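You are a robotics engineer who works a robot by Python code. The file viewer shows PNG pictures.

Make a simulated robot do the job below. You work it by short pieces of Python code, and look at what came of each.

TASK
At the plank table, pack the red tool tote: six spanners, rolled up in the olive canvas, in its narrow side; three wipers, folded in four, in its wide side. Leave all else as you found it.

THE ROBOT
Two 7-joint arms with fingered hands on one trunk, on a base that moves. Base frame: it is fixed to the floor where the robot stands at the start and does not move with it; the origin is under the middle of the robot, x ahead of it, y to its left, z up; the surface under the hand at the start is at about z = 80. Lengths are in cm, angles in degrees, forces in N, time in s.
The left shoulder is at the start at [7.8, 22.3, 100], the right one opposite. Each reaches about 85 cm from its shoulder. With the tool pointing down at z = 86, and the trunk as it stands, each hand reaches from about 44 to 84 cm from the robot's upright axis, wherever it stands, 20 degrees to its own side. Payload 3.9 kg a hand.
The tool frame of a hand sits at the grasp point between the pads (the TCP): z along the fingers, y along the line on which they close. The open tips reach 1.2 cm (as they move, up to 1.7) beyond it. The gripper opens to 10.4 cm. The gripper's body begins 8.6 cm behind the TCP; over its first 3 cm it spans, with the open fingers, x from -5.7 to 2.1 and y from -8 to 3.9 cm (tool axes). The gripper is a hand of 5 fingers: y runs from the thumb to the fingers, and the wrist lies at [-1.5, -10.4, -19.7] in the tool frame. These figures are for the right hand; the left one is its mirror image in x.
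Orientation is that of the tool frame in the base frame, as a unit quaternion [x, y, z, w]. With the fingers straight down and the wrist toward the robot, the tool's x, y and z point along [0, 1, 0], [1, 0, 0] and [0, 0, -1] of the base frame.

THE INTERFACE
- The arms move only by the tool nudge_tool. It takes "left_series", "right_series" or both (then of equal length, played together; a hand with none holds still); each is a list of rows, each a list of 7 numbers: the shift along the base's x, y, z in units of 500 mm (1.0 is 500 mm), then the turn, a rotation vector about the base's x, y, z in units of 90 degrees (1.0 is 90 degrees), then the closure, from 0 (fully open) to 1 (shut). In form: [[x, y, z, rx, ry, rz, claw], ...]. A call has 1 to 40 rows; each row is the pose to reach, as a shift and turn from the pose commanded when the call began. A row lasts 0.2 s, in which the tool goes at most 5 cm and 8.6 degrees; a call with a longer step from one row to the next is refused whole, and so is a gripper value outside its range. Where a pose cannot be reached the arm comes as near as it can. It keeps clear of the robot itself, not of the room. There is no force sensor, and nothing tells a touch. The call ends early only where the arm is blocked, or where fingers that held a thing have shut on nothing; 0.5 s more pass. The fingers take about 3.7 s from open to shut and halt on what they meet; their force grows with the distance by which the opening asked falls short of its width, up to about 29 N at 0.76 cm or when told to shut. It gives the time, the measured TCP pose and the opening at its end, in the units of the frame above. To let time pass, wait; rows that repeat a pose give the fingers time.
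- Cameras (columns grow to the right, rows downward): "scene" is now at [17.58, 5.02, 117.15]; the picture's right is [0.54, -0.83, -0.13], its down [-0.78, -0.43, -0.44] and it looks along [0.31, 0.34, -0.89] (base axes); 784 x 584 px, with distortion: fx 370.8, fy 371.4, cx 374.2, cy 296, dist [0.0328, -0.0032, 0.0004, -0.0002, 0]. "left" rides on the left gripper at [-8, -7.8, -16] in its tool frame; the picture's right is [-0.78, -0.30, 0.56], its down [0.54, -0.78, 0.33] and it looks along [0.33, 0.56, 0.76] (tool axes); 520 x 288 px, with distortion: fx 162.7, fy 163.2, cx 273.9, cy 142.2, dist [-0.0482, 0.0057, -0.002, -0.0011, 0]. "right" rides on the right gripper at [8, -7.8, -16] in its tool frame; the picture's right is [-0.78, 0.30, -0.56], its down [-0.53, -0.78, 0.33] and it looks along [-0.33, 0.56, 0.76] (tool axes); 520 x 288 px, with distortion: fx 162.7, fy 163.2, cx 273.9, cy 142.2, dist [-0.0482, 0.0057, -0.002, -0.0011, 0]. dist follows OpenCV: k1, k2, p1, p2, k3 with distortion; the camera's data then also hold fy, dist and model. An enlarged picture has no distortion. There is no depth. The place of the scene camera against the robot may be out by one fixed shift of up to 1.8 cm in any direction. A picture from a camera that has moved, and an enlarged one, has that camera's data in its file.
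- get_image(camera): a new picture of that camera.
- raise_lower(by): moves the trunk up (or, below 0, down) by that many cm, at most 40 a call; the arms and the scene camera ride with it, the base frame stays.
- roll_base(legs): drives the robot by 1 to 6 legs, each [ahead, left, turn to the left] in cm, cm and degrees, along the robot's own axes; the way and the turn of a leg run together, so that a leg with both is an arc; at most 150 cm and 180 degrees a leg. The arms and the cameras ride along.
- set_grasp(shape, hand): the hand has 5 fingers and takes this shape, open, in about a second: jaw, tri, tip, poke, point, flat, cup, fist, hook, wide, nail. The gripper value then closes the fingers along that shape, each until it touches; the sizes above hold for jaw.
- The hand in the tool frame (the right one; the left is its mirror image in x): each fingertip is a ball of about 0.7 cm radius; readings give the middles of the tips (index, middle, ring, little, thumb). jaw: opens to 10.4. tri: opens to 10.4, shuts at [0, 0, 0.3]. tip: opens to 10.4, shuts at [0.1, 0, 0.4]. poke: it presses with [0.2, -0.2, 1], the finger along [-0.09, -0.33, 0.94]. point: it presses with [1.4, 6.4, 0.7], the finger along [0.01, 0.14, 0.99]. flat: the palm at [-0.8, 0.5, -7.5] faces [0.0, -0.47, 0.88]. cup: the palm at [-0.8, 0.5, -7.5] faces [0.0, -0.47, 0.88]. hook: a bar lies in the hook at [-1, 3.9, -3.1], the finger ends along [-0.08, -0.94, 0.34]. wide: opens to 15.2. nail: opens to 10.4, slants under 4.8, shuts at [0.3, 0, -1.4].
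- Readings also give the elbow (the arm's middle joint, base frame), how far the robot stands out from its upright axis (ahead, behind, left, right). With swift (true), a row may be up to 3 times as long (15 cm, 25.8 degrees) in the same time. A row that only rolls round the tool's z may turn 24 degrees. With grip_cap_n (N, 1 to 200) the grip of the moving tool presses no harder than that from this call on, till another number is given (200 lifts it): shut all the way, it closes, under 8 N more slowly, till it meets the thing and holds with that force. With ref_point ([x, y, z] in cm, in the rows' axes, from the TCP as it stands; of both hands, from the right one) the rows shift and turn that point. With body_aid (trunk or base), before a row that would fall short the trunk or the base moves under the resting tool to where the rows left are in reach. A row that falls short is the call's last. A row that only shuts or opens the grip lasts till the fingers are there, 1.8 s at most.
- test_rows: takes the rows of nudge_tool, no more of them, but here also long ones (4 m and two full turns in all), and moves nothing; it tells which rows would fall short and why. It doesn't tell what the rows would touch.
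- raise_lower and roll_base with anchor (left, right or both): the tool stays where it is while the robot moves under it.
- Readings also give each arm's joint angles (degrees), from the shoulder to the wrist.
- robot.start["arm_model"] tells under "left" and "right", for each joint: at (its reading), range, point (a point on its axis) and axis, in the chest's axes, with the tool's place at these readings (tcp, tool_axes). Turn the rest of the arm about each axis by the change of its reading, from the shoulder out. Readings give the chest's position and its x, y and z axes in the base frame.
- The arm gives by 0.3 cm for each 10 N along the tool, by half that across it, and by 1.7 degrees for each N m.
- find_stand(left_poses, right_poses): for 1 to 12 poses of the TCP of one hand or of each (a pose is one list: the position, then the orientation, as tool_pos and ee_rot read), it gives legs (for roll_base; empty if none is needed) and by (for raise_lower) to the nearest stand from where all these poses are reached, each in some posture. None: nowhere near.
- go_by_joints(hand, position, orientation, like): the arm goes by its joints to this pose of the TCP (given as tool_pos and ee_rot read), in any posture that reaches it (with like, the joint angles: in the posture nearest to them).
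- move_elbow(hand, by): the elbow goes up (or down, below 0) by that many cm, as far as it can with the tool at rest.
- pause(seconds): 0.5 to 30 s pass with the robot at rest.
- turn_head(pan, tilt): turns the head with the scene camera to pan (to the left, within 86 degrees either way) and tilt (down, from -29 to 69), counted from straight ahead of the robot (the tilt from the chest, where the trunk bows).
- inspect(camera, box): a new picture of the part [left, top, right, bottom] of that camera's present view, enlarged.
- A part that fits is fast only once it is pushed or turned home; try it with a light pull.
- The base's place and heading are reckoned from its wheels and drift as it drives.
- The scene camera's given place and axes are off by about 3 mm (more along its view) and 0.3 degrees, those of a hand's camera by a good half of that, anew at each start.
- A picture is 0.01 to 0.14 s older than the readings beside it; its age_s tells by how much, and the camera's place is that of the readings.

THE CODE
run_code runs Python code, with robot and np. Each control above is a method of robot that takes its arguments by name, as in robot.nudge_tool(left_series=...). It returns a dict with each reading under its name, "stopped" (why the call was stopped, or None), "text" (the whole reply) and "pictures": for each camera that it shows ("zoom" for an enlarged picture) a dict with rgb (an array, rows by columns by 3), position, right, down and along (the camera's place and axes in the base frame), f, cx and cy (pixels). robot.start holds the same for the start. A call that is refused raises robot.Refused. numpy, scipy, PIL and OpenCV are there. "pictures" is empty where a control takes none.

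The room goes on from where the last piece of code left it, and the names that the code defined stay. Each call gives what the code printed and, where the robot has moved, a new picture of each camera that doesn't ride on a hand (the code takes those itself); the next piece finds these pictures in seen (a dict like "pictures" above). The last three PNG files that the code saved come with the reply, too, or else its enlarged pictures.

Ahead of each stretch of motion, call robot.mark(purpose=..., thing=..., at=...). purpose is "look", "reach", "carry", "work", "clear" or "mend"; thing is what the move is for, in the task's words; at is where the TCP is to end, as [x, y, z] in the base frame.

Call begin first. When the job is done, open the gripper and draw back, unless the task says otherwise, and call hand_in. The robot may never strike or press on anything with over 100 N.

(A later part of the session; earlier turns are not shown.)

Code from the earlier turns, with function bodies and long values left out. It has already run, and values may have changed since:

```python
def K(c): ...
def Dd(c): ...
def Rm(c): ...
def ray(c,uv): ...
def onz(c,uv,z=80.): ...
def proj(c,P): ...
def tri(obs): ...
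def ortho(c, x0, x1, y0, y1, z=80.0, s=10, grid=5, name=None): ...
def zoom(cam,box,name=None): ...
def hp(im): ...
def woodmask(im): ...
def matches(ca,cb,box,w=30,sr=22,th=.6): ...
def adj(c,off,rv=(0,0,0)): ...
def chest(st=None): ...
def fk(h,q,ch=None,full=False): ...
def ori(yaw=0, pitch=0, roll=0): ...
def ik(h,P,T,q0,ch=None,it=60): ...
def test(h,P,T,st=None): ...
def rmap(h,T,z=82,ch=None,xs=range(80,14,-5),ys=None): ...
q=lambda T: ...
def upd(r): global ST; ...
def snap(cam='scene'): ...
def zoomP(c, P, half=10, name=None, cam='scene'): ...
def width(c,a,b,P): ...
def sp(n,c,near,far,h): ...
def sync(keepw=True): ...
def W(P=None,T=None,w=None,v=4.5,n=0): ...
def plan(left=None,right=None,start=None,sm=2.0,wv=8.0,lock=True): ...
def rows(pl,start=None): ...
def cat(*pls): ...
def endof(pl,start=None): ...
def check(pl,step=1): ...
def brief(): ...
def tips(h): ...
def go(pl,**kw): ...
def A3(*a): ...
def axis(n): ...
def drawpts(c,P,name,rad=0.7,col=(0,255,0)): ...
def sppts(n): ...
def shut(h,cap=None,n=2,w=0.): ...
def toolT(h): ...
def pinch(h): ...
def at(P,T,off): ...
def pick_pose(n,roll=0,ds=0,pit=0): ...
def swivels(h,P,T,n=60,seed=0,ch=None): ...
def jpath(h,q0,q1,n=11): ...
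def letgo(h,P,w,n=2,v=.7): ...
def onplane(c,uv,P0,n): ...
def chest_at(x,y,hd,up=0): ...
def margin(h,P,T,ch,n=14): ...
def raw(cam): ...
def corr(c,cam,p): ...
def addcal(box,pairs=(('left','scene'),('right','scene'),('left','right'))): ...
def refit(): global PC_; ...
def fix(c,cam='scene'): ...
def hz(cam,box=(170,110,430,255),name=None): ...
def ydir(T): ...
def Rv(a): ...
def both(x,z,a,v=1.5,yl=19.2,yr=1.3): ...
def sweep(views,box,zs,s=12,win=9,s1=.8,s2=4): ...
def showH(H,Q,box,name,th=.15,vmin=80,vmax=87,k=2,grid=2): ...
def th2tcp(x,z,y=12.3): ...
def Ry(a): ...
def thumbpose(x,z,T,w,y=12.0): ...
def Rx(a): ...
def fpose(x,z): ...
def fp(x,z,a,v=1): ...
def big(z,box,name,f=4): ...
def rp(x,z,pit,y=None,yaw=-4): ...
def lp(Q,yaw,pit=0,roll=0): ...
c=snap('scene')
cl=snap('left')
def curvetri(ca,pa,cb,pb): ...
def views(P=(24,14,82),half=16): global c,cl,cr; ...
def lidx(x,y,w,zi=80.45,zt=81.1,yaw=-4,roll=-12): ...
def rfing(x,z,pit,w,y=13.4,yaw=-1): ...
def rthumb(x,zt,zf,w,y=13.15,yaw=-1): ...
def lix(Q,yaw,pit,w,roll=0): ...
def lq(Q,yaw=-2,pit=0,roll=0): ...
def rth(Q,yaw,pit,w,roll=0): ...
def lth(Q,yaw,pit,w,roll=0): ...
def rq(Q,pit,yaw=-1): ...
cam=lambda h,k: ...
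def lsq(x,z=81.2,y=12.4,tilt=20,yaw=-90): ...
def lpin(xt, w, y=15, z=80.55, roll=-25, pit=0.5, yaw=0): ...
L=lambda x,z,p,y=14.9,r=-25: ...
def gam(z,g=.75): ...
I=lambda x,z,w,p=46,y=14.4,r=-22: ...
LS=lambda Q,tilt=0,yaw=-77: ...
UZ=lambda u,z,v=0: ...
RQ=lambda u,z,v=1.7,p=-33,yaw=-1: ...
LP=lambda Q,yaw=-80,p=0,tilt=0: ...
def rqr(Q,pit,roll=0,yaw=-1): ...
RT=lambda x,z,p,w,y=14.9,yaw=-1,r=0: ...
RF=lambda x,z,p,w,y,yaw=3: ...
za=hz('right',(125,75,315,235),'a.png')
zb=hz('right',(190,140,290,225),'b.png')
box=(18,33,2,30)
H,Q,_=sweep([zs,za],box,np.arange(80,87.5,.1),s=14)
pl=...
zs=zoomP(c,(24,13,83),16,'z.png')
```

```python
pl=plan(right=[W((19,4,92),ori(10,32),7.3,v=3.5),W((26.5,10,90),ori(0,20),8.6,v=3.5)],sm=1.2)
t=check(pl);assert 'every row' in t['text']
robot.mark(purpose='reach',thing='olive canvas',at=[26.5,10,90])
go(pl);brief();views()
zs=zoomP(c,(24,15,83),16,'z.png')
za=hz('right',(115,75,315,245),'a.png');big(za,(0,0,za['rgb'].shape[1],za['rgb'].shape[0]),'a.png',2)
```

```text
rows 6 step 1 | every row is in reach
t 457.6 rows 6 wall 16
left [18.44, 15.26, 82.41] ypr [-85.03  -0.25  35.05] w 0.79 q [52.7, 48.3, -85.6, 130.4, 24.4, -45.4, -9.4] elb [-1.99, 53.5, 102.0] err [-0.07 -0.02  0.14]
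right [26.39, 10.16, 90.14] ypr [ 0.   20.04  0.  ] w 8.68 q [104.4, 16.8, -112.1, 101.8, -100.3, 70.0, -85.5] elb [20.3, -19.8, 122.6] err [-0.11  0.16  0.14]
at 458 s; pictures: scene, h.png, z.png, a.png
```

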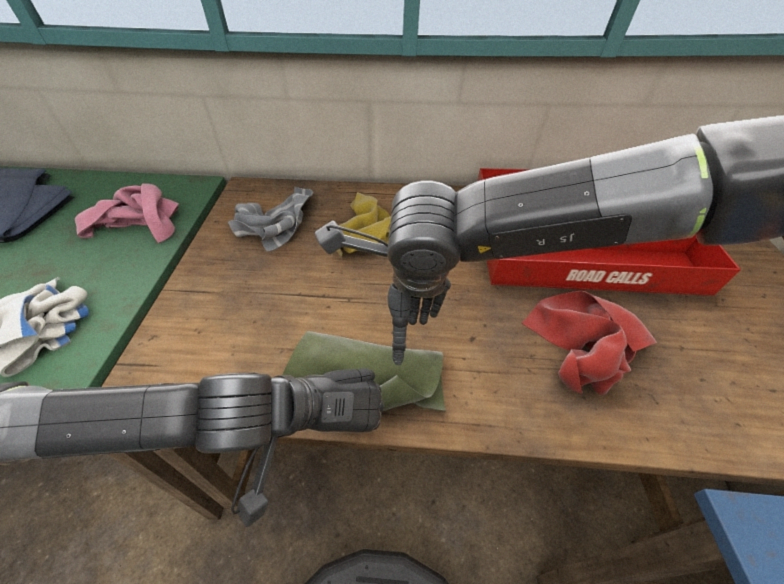

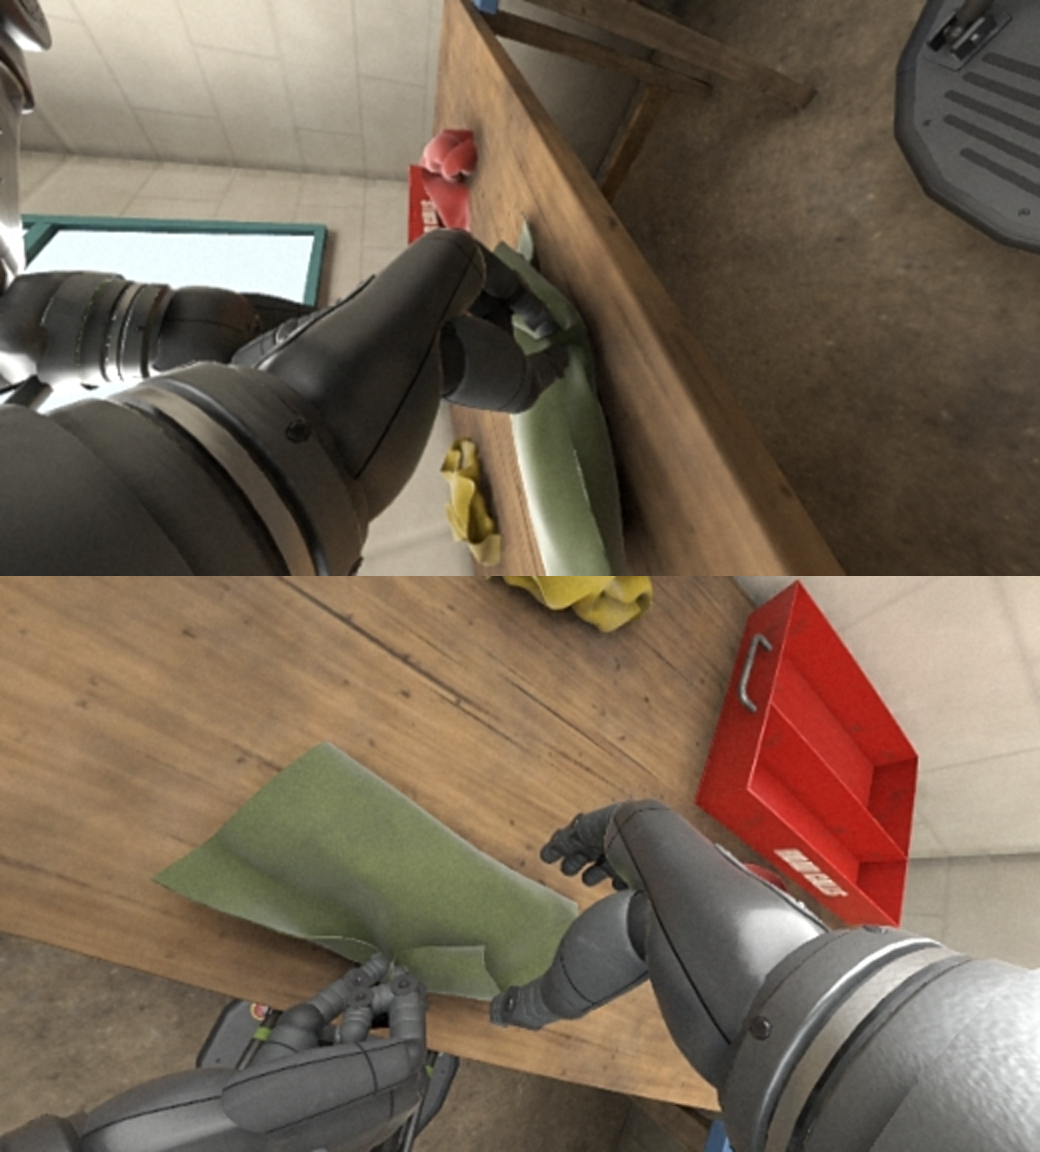

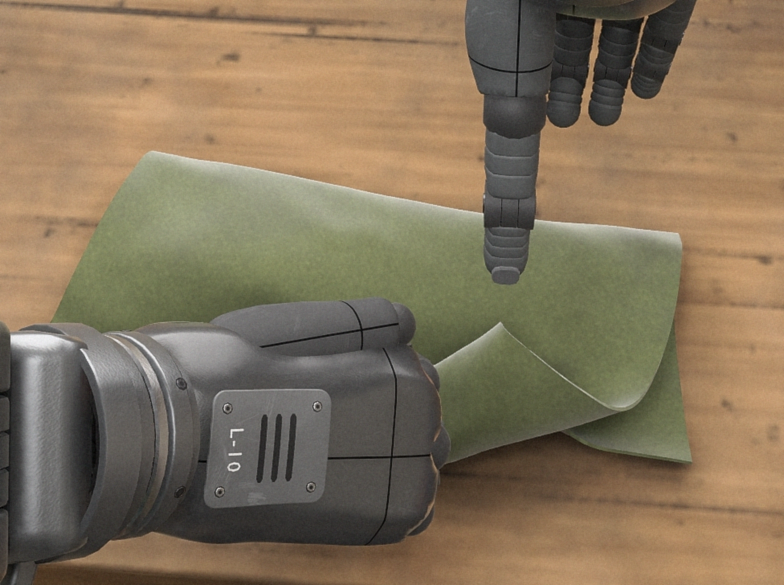

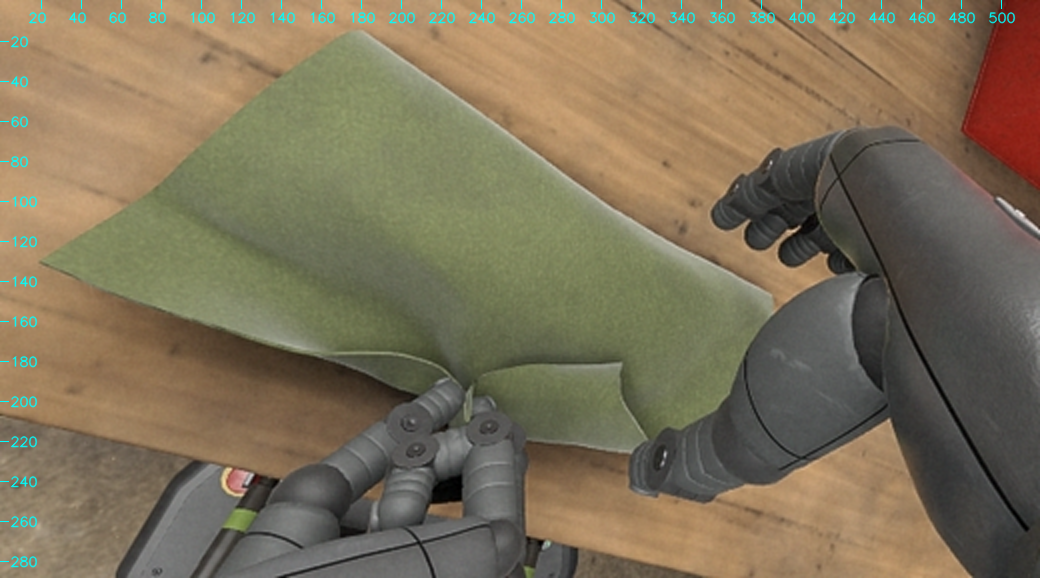

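```python
box=(15,33,2,30)
H,Q,_=sweep([zs,za],box,np.arange(80,87.5,.1),s=14);showH(H,Q,box,'d.png',.15,80,87,2,1)
print('R corner',tri([(zs,(501,322)),(za,(310,180))]),'far left',tri([(zs,(150,151)),(za,(180,14))]),'far right',tri([(zs,(680,233)),(za,(385,148))]))
print('inner R',onz(zs,(691,461),80.3),onz(zs,(600,448),80.3),'L corner',onz(za,(20,130),80.3))
zr=zoomP(c,(24,6,82),7,'z.png')
zb=hz('left',(235,95,335,288),'b.png');print(zb['rgb'].shape);big(gam(zb,.6),(0,0,zb['rgb'].shape[1],zb['rgb'].shape[0]),'b.png',2)
```

```text
R corner (array([23.3 , 10.4 , 83.51]), [0.053477202079410244, 0.053477202079418855]) far left (array([30.32, 27.5 , 81.11]), [0.10253925331112022, 0.10253925331111609]) far right (array([30.3 ,  3.57, 81.23]), [0.017574515493435618, 0.017574515493444656])
inner R [20.39  2.31 80.3 ] [20.26  5.89 80.3 ] L corner [16.82 30.36 80.3 ]
(289, 520, 3)
at 458 s; pictures: d.png, z.png, b.png
```

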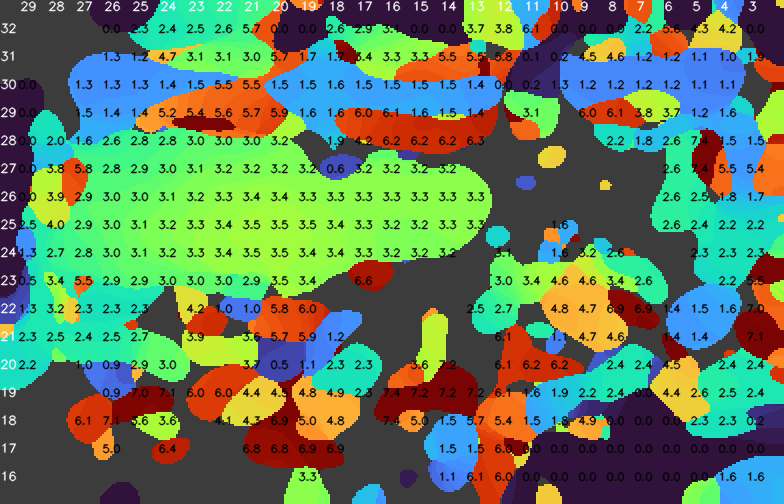

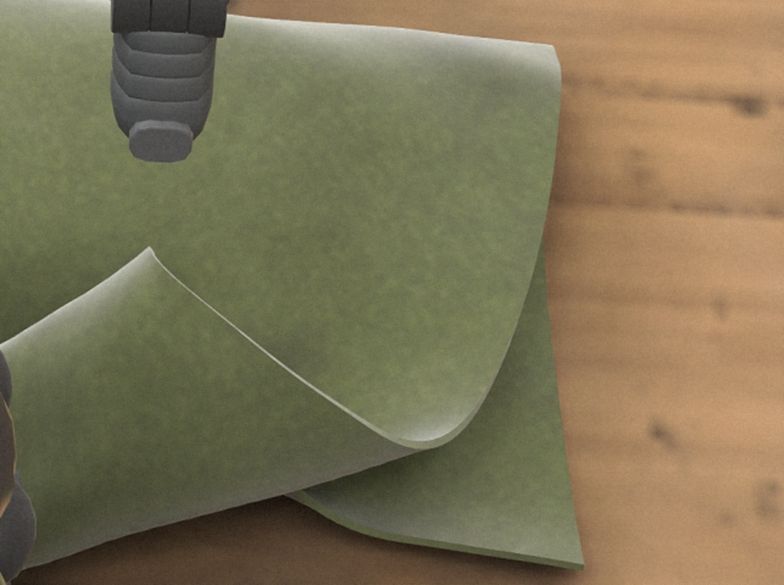

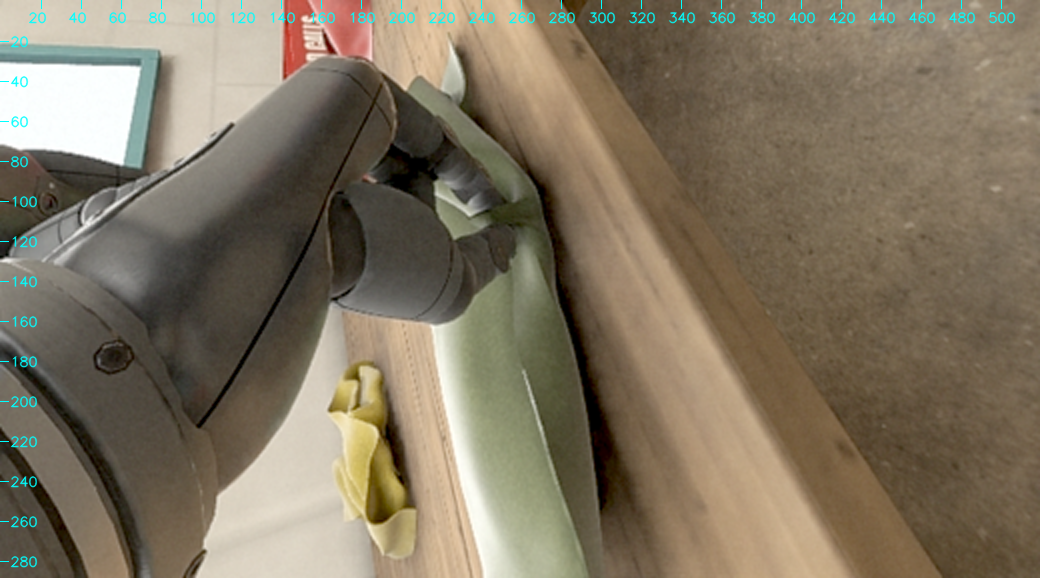

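```python
pl=plan(left=[W(*LP((18.6,15.3,83.5),-85,0,-34),v=1),W(*LP((18.8,15.3,87.5),-84,0,-26),v=2),W(*LP((22,15.3,92.5),-82,0,-14),v=2.5),W(*LP((27.5,15.5,95.3),-80,0,-2),v=2.5),W(*LP((33.5,15.8,94.6),-80,-8,0),v=2.5)],
         right=[W((25.5,3,91),ori(0,12),8.3),W((23,-3,91),ori(0,0),8),W((20,-3,90),ori(0,-10),7.5),W((18.5,1,89),ori(0,-16),7),W((18,6,88),ori(0,-20),7)],sm=1.5)
t=check(pl);assert 'every row' in t['text']
robot.mark(purpose='mend',thing='olive canvas',at=list(pl['left'][-1][0].round(1)))
go(pl);brief();views()
za=hz('left',(270,90,470,280),'a.png');big(za,(0,0,za['rgb'].shape[1],za['rgb'].shape[0]),'a.png',2)
zb=hz('right',(100,60,330,200),'b.png');big(zb,(0,0,520,289),'b.png',2)
```

```text
rows 13 step 1 | every row is in reach
t 460.7 rows 13 wall 28
left [33.46, 15.8, 95.02] ypr [-79.98  -8.26  -0.26] w 0.79 q [77.1, 32.0, -72.6, 83.1, 106.1, -62.6, -44.2] elb [8.7, 47.3, 109.9] err [-0.03 -0.05  0.09]
right [17.83, 6.13, 88.14] ypr [ -0.04 -19.79  -0.24] w 7.23 q [95.2, 5.5, -125.4, 135.1, -148.2, 110.4, -36.7] elb [21.0, -13.5, 117.3] err [-0.17  0.13  0.14]
at 462 s; pictures: scene, h.png, a.png, b.png
```

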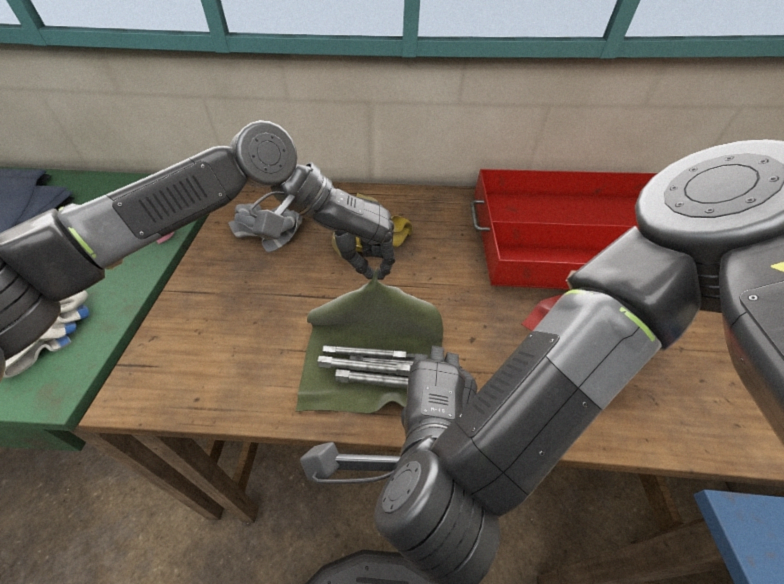

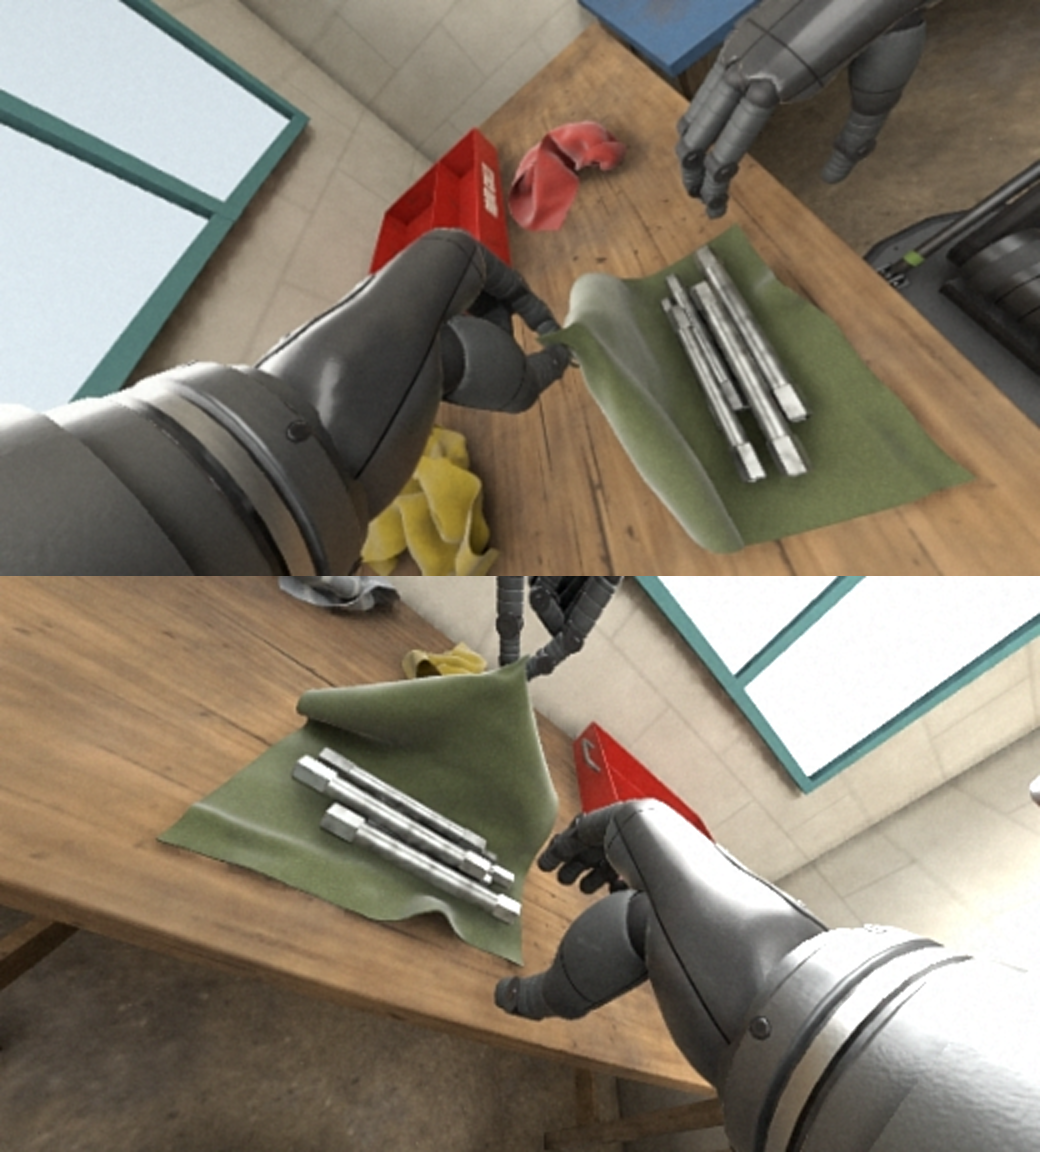

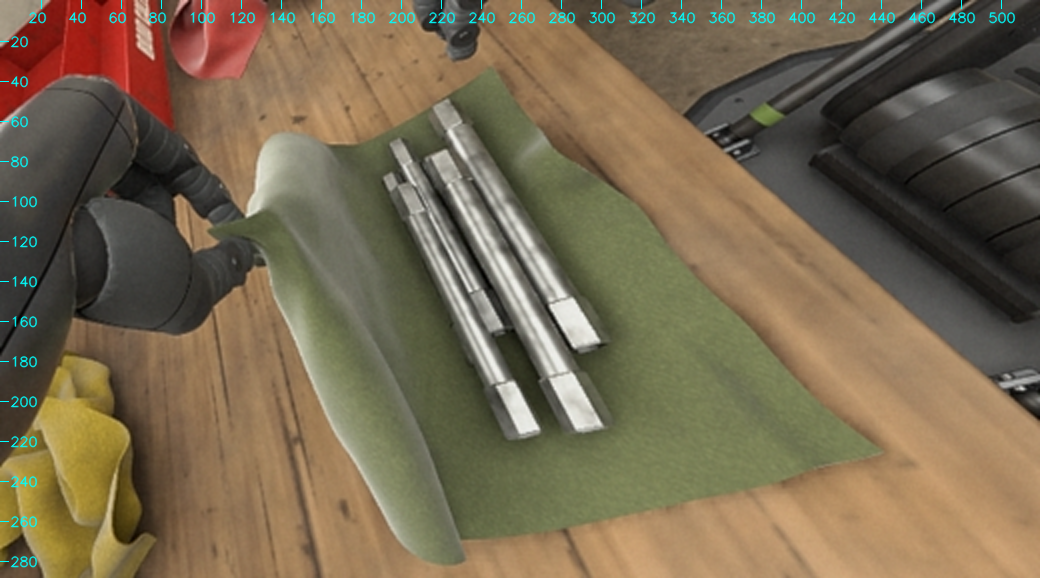

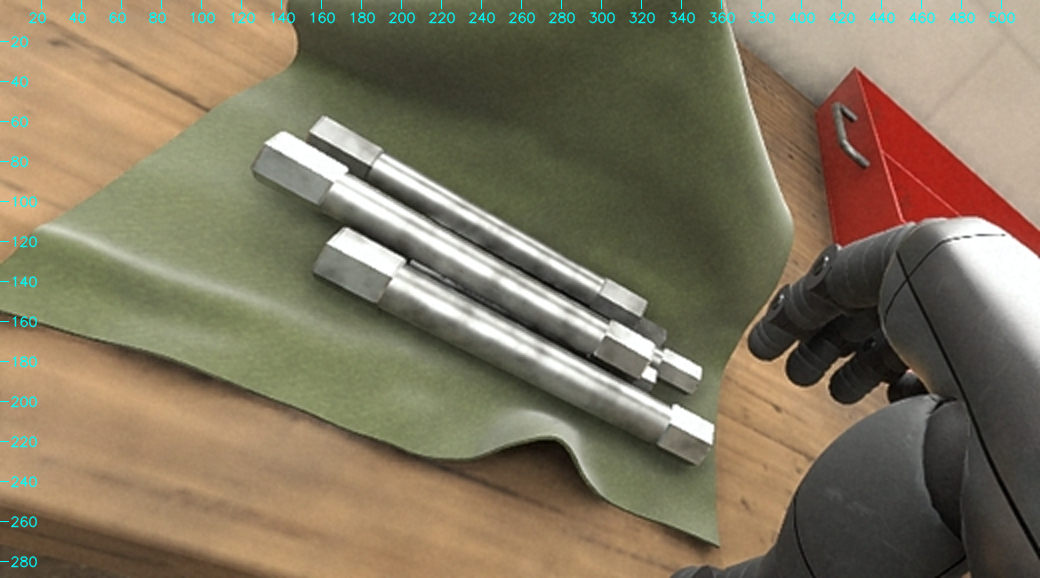

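```python
ortho(cl,14,36,-2,32,z=80.3,s=26,grid=2,name='o.png');print(cl['position'])
print('wave');curvetri(zb,[(230,228),(250,224),(265,220),(277,218),(285,225),(292,240),(300,250)],za,[(246,32),(258,50),(268,64),(277,74),(300,88),(320,105),(345,132)])
print('E',tri([(za,(217,53)),(zb,(357,213))]),tri([(za,(291,172)),(zb,(171,113))]))
print('C left',tri([(za,(290,214)),(zb,(139,65))]),'A left',tri([(za,(255,217)),(zb,(162,57))]))
print('B right',tri([(za,(196,69)),(zb,(350,183))]))
print('corners',tri([(za,(246,32)),(zb,(359,273))]),onz(za,(441,226),80.3))
```

```text
[ 23.94  24.28 109.78]
wave
(230, 228) [18.5 12.8 80.4] 0.0
(250, 224) [19.1 11.9 81. ] 0.0
(265, 220) [19.6 11.2 81.5] 0.0
(277, 218) [20.  10.6 81.8] 0.02
(285, 225) [20.   9.7 81.5] 0.01
(292, 240) [20.   8.5 80.4] 0.0
(300, 250) [20.   7.5 79.8] 0.01
E (array([24.64,  4.37, 81.8 ]), [0.10488610083439612, 0.10488610083440345]) (array([23.29, 20.27, 82.13]), [0.0270949539869839, 0.027094953986986938])
C left (array([24.78, 23.51, 83.03]), [0.0466760154897917, 0.046676015489788954]) A left (array([27.51, 23.47, 82.54]), [0.10189119438781742, 0.10189119438781671])
B right (array([27.91,  5.56, 81.71]), [0.05309236161509572, 0.05309236161509585])
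corners (array([20.23,  2.15, 80.31]), [0.012921323607401261, 0.012921323607403125]) [16.33 25.1  80.3 ]
at 462 s; pictures: o.png
```

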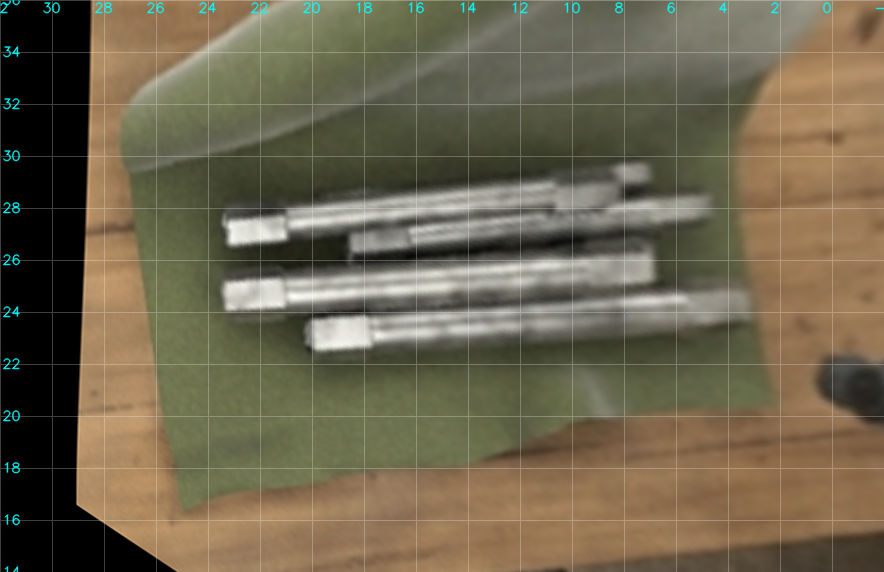

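```python
pl1=plan(right=[W(*RT(16.8,83,-35,6.3,10.4),v=2.5),W(*RT(18,80.85,-35,6,10.4),v=1.5),W(*RT(20.9,80.85,-35,6,10.5),v=1.),W(*RT(20.8,82,-35,5.4,11.3),v=.8),W(*RT(20.9,82.9,-35,4.4,12),v=.8)],sm=1)
t=check(pl1);assert 'every row' in t['text']
robot.mark(purpose='mend',thing='olive canvas',at=list(pl1['right'][-1][0].round(1)))
go(pl1);brief();views();print(tips('right'))
zb=hz('right',(190,140,330,230),'b.png');big(zb,(0,0,520,289),'b.png',2)
```

```text
rows 12 step 1 | every row is in reach
t 464.5 rows 12 wall 25
left [33.43, 15.86, 95.0] ypr [-79.87  -8.27  -0.16] w 0.79 q [77.1, 32.2, -72.7, 83.3, 106.0, -62.5, -44.2] elb [8.7, 47.4, 109.9] err [-0.06  0.01  0.07]
right [22.98, 12.17, 84.88] ypr [ -0.58 -35.08  -0.33] w 4.41 q [85.5, -4.3, -130.0, 114.4, -162.4, 115.2, -40.7] elb [19.7, -8.1, 111.7] err [-0.19  0.21  0.08]
[[25.64 12.8  86.22]
 [25.57 11.05 86.24]
 [25.4   9.39 86.67]
 [24.79  7.92 87.72]
 [20.82 12.19 82.95]]
at 465 s; pictures: scene, h.png, b.png
```

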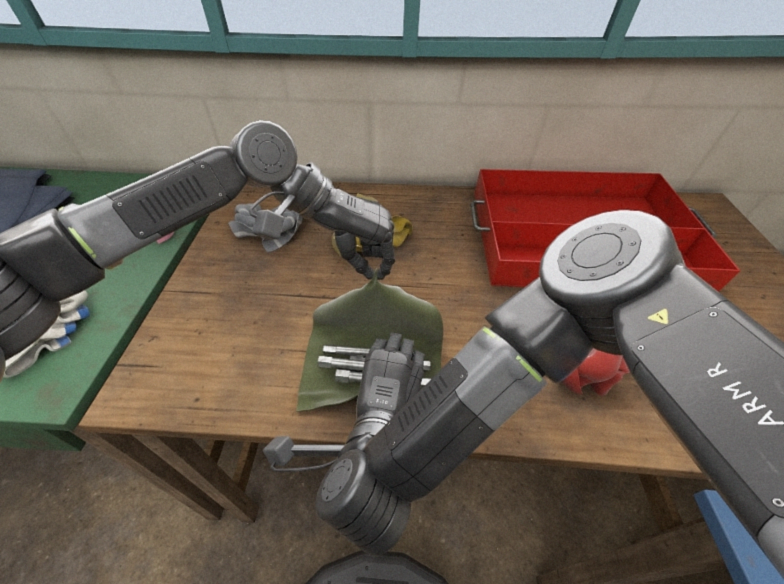

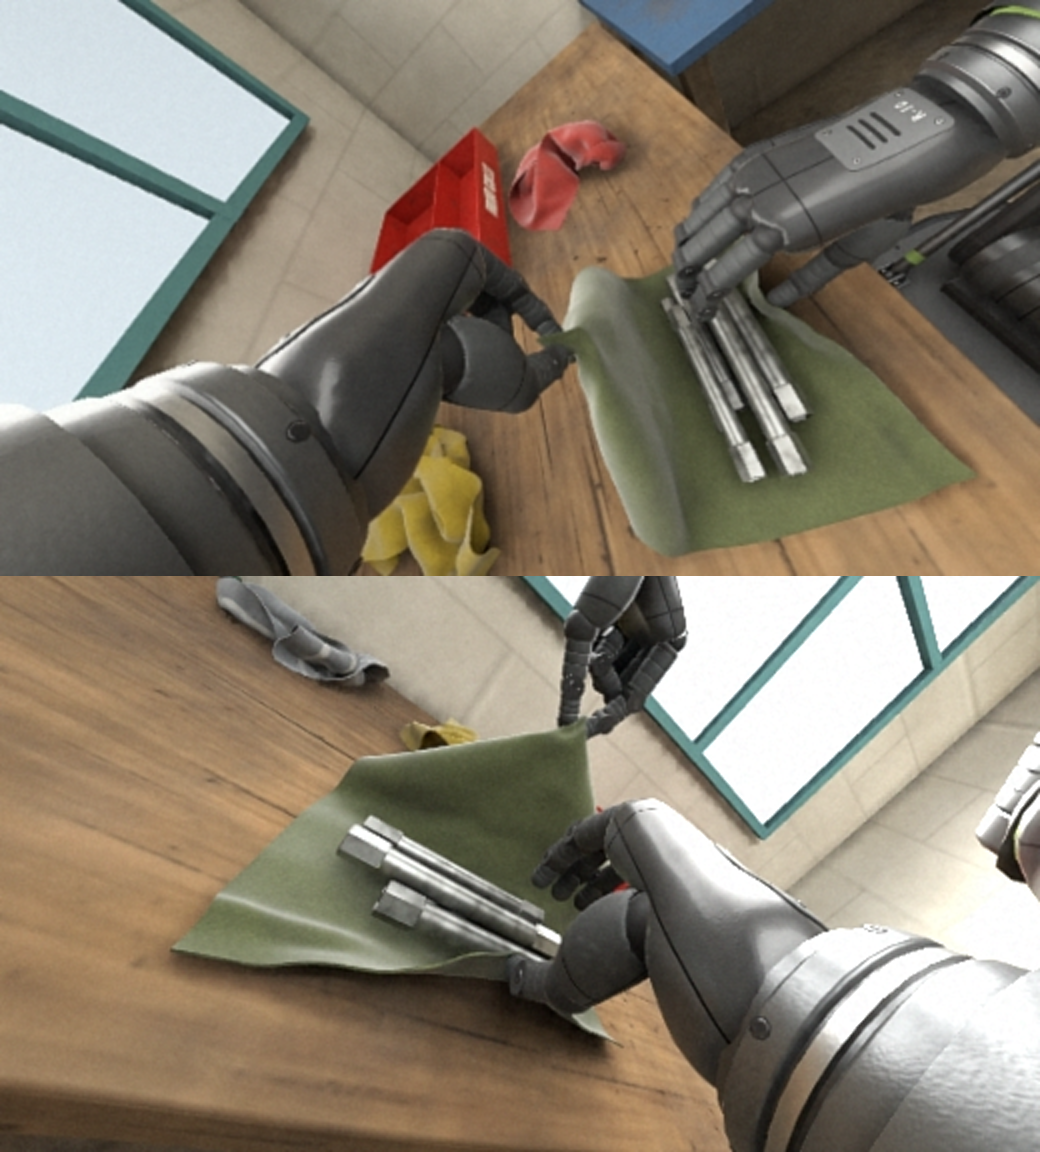

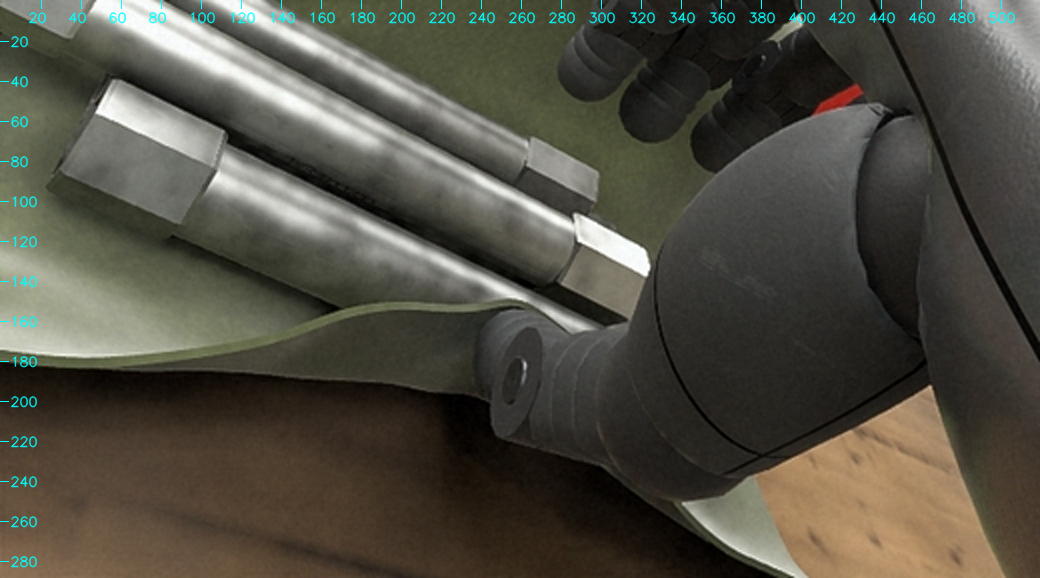

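```python
ws=list(np.linspace(4.4,0,9)[1:])+[0.]
o=[]
for i,w in enumerate(ws):
    f=min(1,(i+1)/3);P,T,_=RT(20.9+.45*f,82.9-.7*f,-35,w,12);o.append([P,T,w])
robot.mark(purpose='mend',thing='olive canvas',at=list(o[-1][0].round(1)))
go({'right':o},grip_cap_n=16);shut('right',None,1);brief();views();print(tips('right'),pinch('right'))
zb=hz('right',(200,130,340,220),'b.png');big(zb,(0,0,520,289),'b.png',2)
```

```text
t 467.3 rows 9 wall 20
t 467.8 rows 1 wall 4
left [33.45, 15.86, 95.02] ypr [-79.87  -8.27  -0.16] w 0.79 q [77.2, 32.2, -72.6, 83.4, 106.0, -62.6, -44.0] elb [8.7, 47.4, 109.8] err [-0.04  0.01  0.09]
right [21.68, 12.18, 82.98] ypr [ -0.58 -35.23  -0.33] w 0.0 q [85.3, -8.4, -134.3, 113.1, -159.3, 115.4, -34.9] elb [19.1, -6.0, 111.4] err [-0.14  0.19  0.15]
[[22.15 12.66 82.91]
 [21.88 10.96 82.66]
 [21.64  9.42 82.87]
 [21.07  7.95 84.02]
 [21.28 12.13 82.27]] [ 0.22 -0.2   0.33]
at 468 s; pictures: scene, h.png, b.png
```

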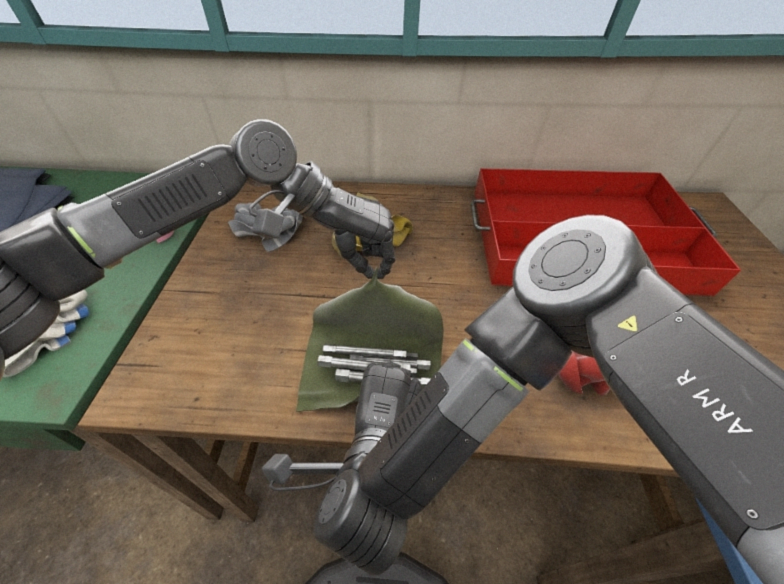

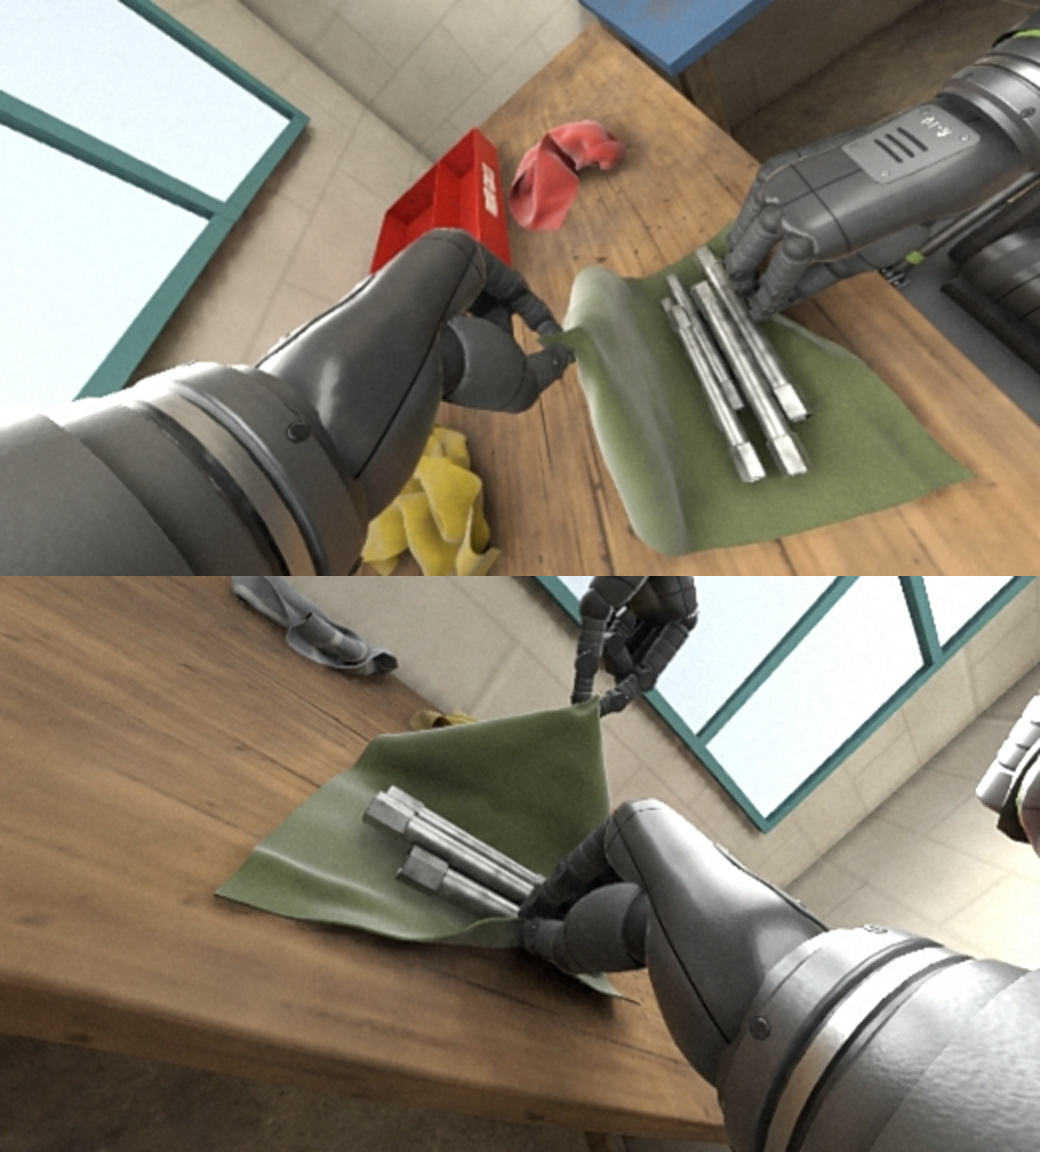

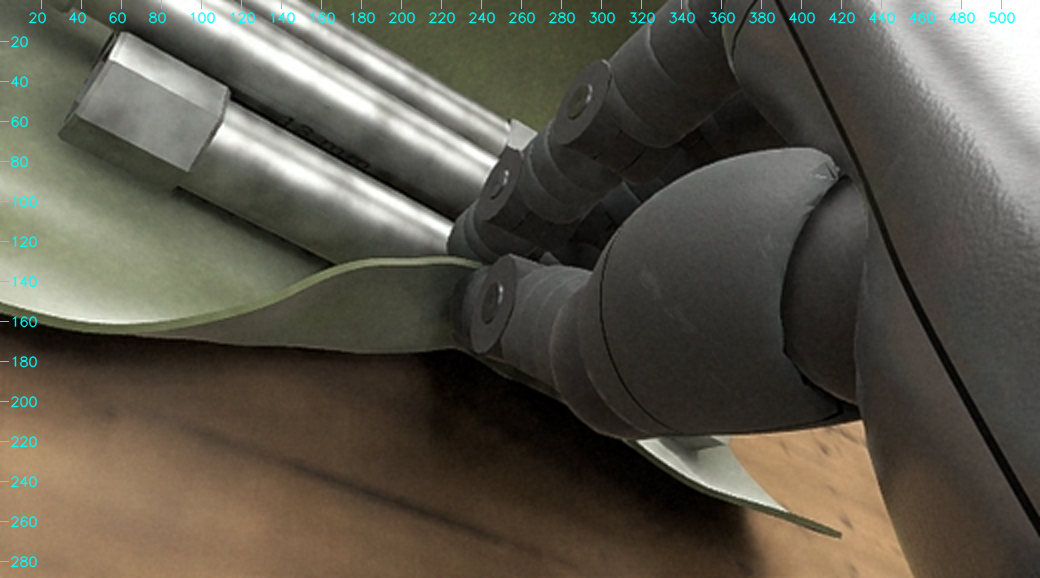

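```python
pl=plan(right=[W(*rq((22.2,12.4,85),-34),v=.9),W(*rq((23.6,12.6,87.6),-33),v=.9),W(*rq((26.9,12.9,91.9),-33),v=.9)],
        left=[W(*LP((34.2,15.3,94.9),-82,-8)),W(*LP((35.2,14.8,94.6),-83,-8)),W(*LP((36.9,14.2,91.7),-84,-10))],sm=1.5)
t=check(pl);assert 'every row' in t['text']
robot.mark(purpose='mend',thing='olive canvas',at=list(pl['right'][-1][0].round(1)))
go(pl);brief();views()
za=hz('left',(270,90,470,280),'a.png');big(za,(0,0,za['rgb'].shape[1],za['rgb'].shape[0]),'a.png',2)
ortho(cl,16,40,-2,32,z=82.3,s=24,grid=2,name='o.png');print(cl['position'])
```

```text
rows 14 step 1 | every row is in reach
t 471.4 rows 14 wall 26
left [36.91, 14.24, 92.11] ypr [-83.79 -10.34   0.01] w 0.79 q [74.6, 24.1, -71.0, 68.8, 108.7, -64.9, -56.8] elb [10.7, 43.5, 108.2] err [ 0.02 -0.02  0.09]
right [26.82, 12.85, 92.49] ypr [ -0.72 -33.36  -0.12] w 0.0 q [98.6, 0.1, -122.3, 118.0, -152.9, 107.9, -46.1] elb [20.5, -10.4, 119.4] err [-0.09  0.19  0.12]
[ 27.84  23.79 106.47]
at 472 s; pictures: scene, h.png, a.png, o.png
```

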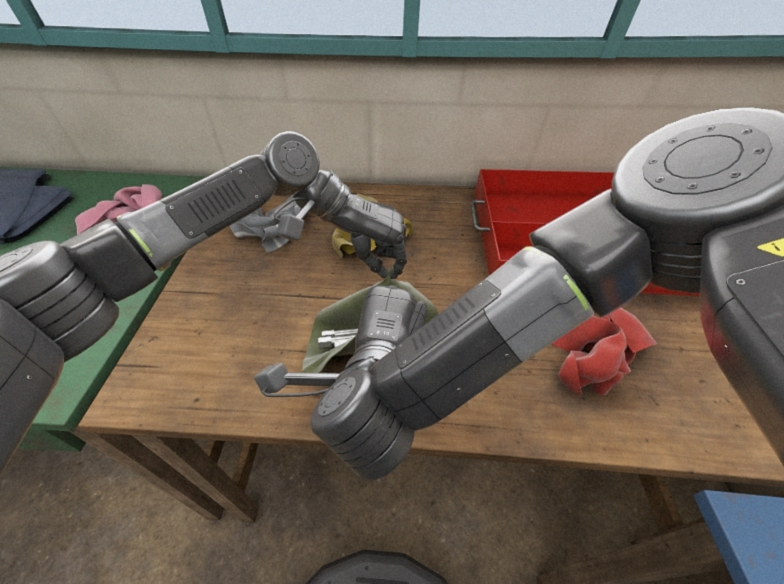

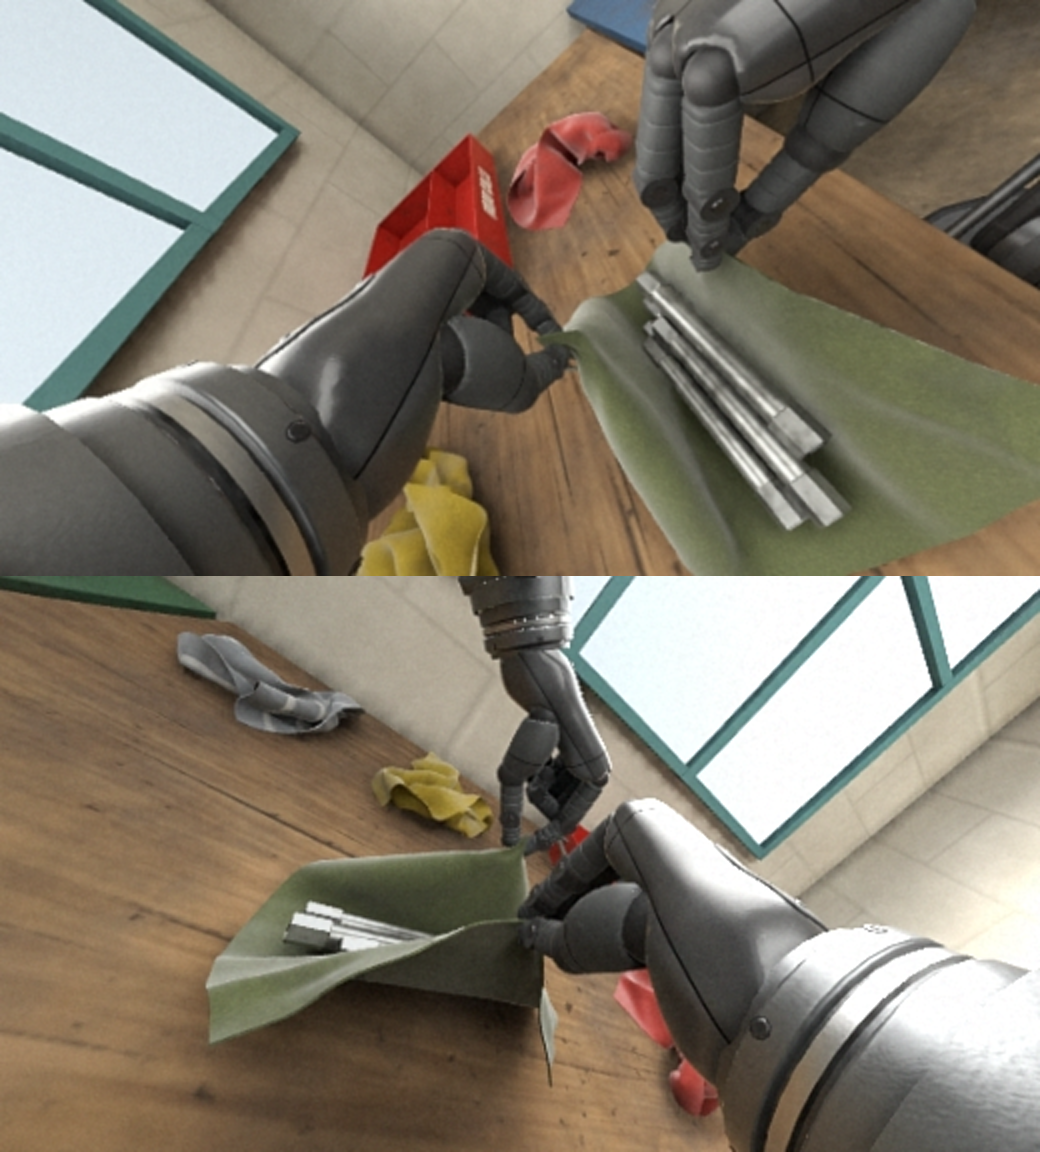

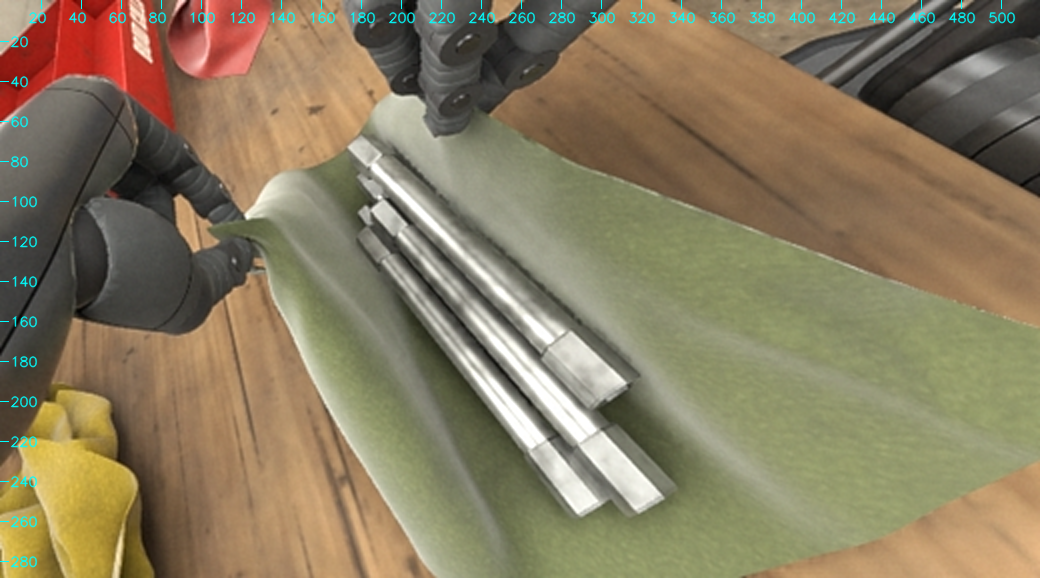

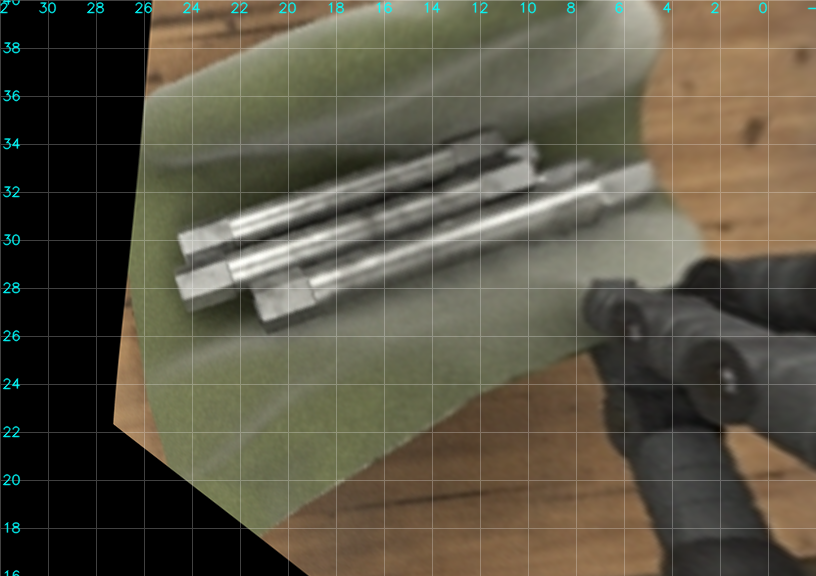

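```python
pl=plan(right=[W(*rqr((24.8,13.5,92.1),-33),v=.9),W(*rqr((26.3,13.7,91.3),-22)),W(*rqr((28.3,14,90.2),2,5)),W(*rqr((30.5,14.2,88),22,12),v=1.2),W(*rqr((32.2,14.3,84.9),34,15),v=1.2)],
        left=[W(*LP((34.9,12.8,92.0),-84,-14),v=.9),W(*LP((38.6,13.6,89.8),-82,-26),v=1.3),W(*LP((41.3,14.2,86.9),-78,-33),v=1.3),W(n=1),W(n=1)],sm=1.3)
t=check(pl)
print([np.linalg.norm(cam('left',a)-cam('right',b)).round(1) for a,b in zip(pl['left'],pl['right'])])
assert 'every row' in t['text']
robot.mark(purpose='work',thing='olive canvas',at=list(pl['right'][-1][0].round(1)))
go(pl);brief();views()
zs=zoomP(c,(30,15,84),16,'z.png')
za=hz('right',(150,70,360,240),'a.png');big(za,(0,0,za['rgb'].shape[1],za['rgb'].shape[0]),'a.png',2)
```

```text
rows 17 step 1 | every row is in reach
[np.float64(17.0), np.float64(16.9), np.float64(16.7), np.float64(16.5), np.float64(16.2), np.float64(16.2), np.float64(16.1), np.float64(15.7), np.float64(15.5), np.float64(15.6), np.float64(15.2), np.float64(14.5), np.float64(14.2), np.float64(13.9), np.float64(13.7), np.float64(13.8), np.float64(13.9)]
t 475.6 rows 17 wall 27
left [41.22, 14.32, 87.26] ypr [-78.06 -33.02  -0.31] w 0.79 q [60.8, 18.6, -55.6, 49.6, 122.2, -62.7, -83.2] elb [9.1, 40.5, 101.3] err [-0.04 -0.06  0.08]
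right [32.51, 14.12, 85.16] ypr [-0.97 33.79 14.99] w 0.0 q [85.4, 15.9, -98.0, 75.5, -93.7, 66.1, -103.1] elb [20.6, -19.1, 112.7] err [-0.08  0.16  0.15]
at 476 s; pictures: scene, h.png, z.png, a.png
```

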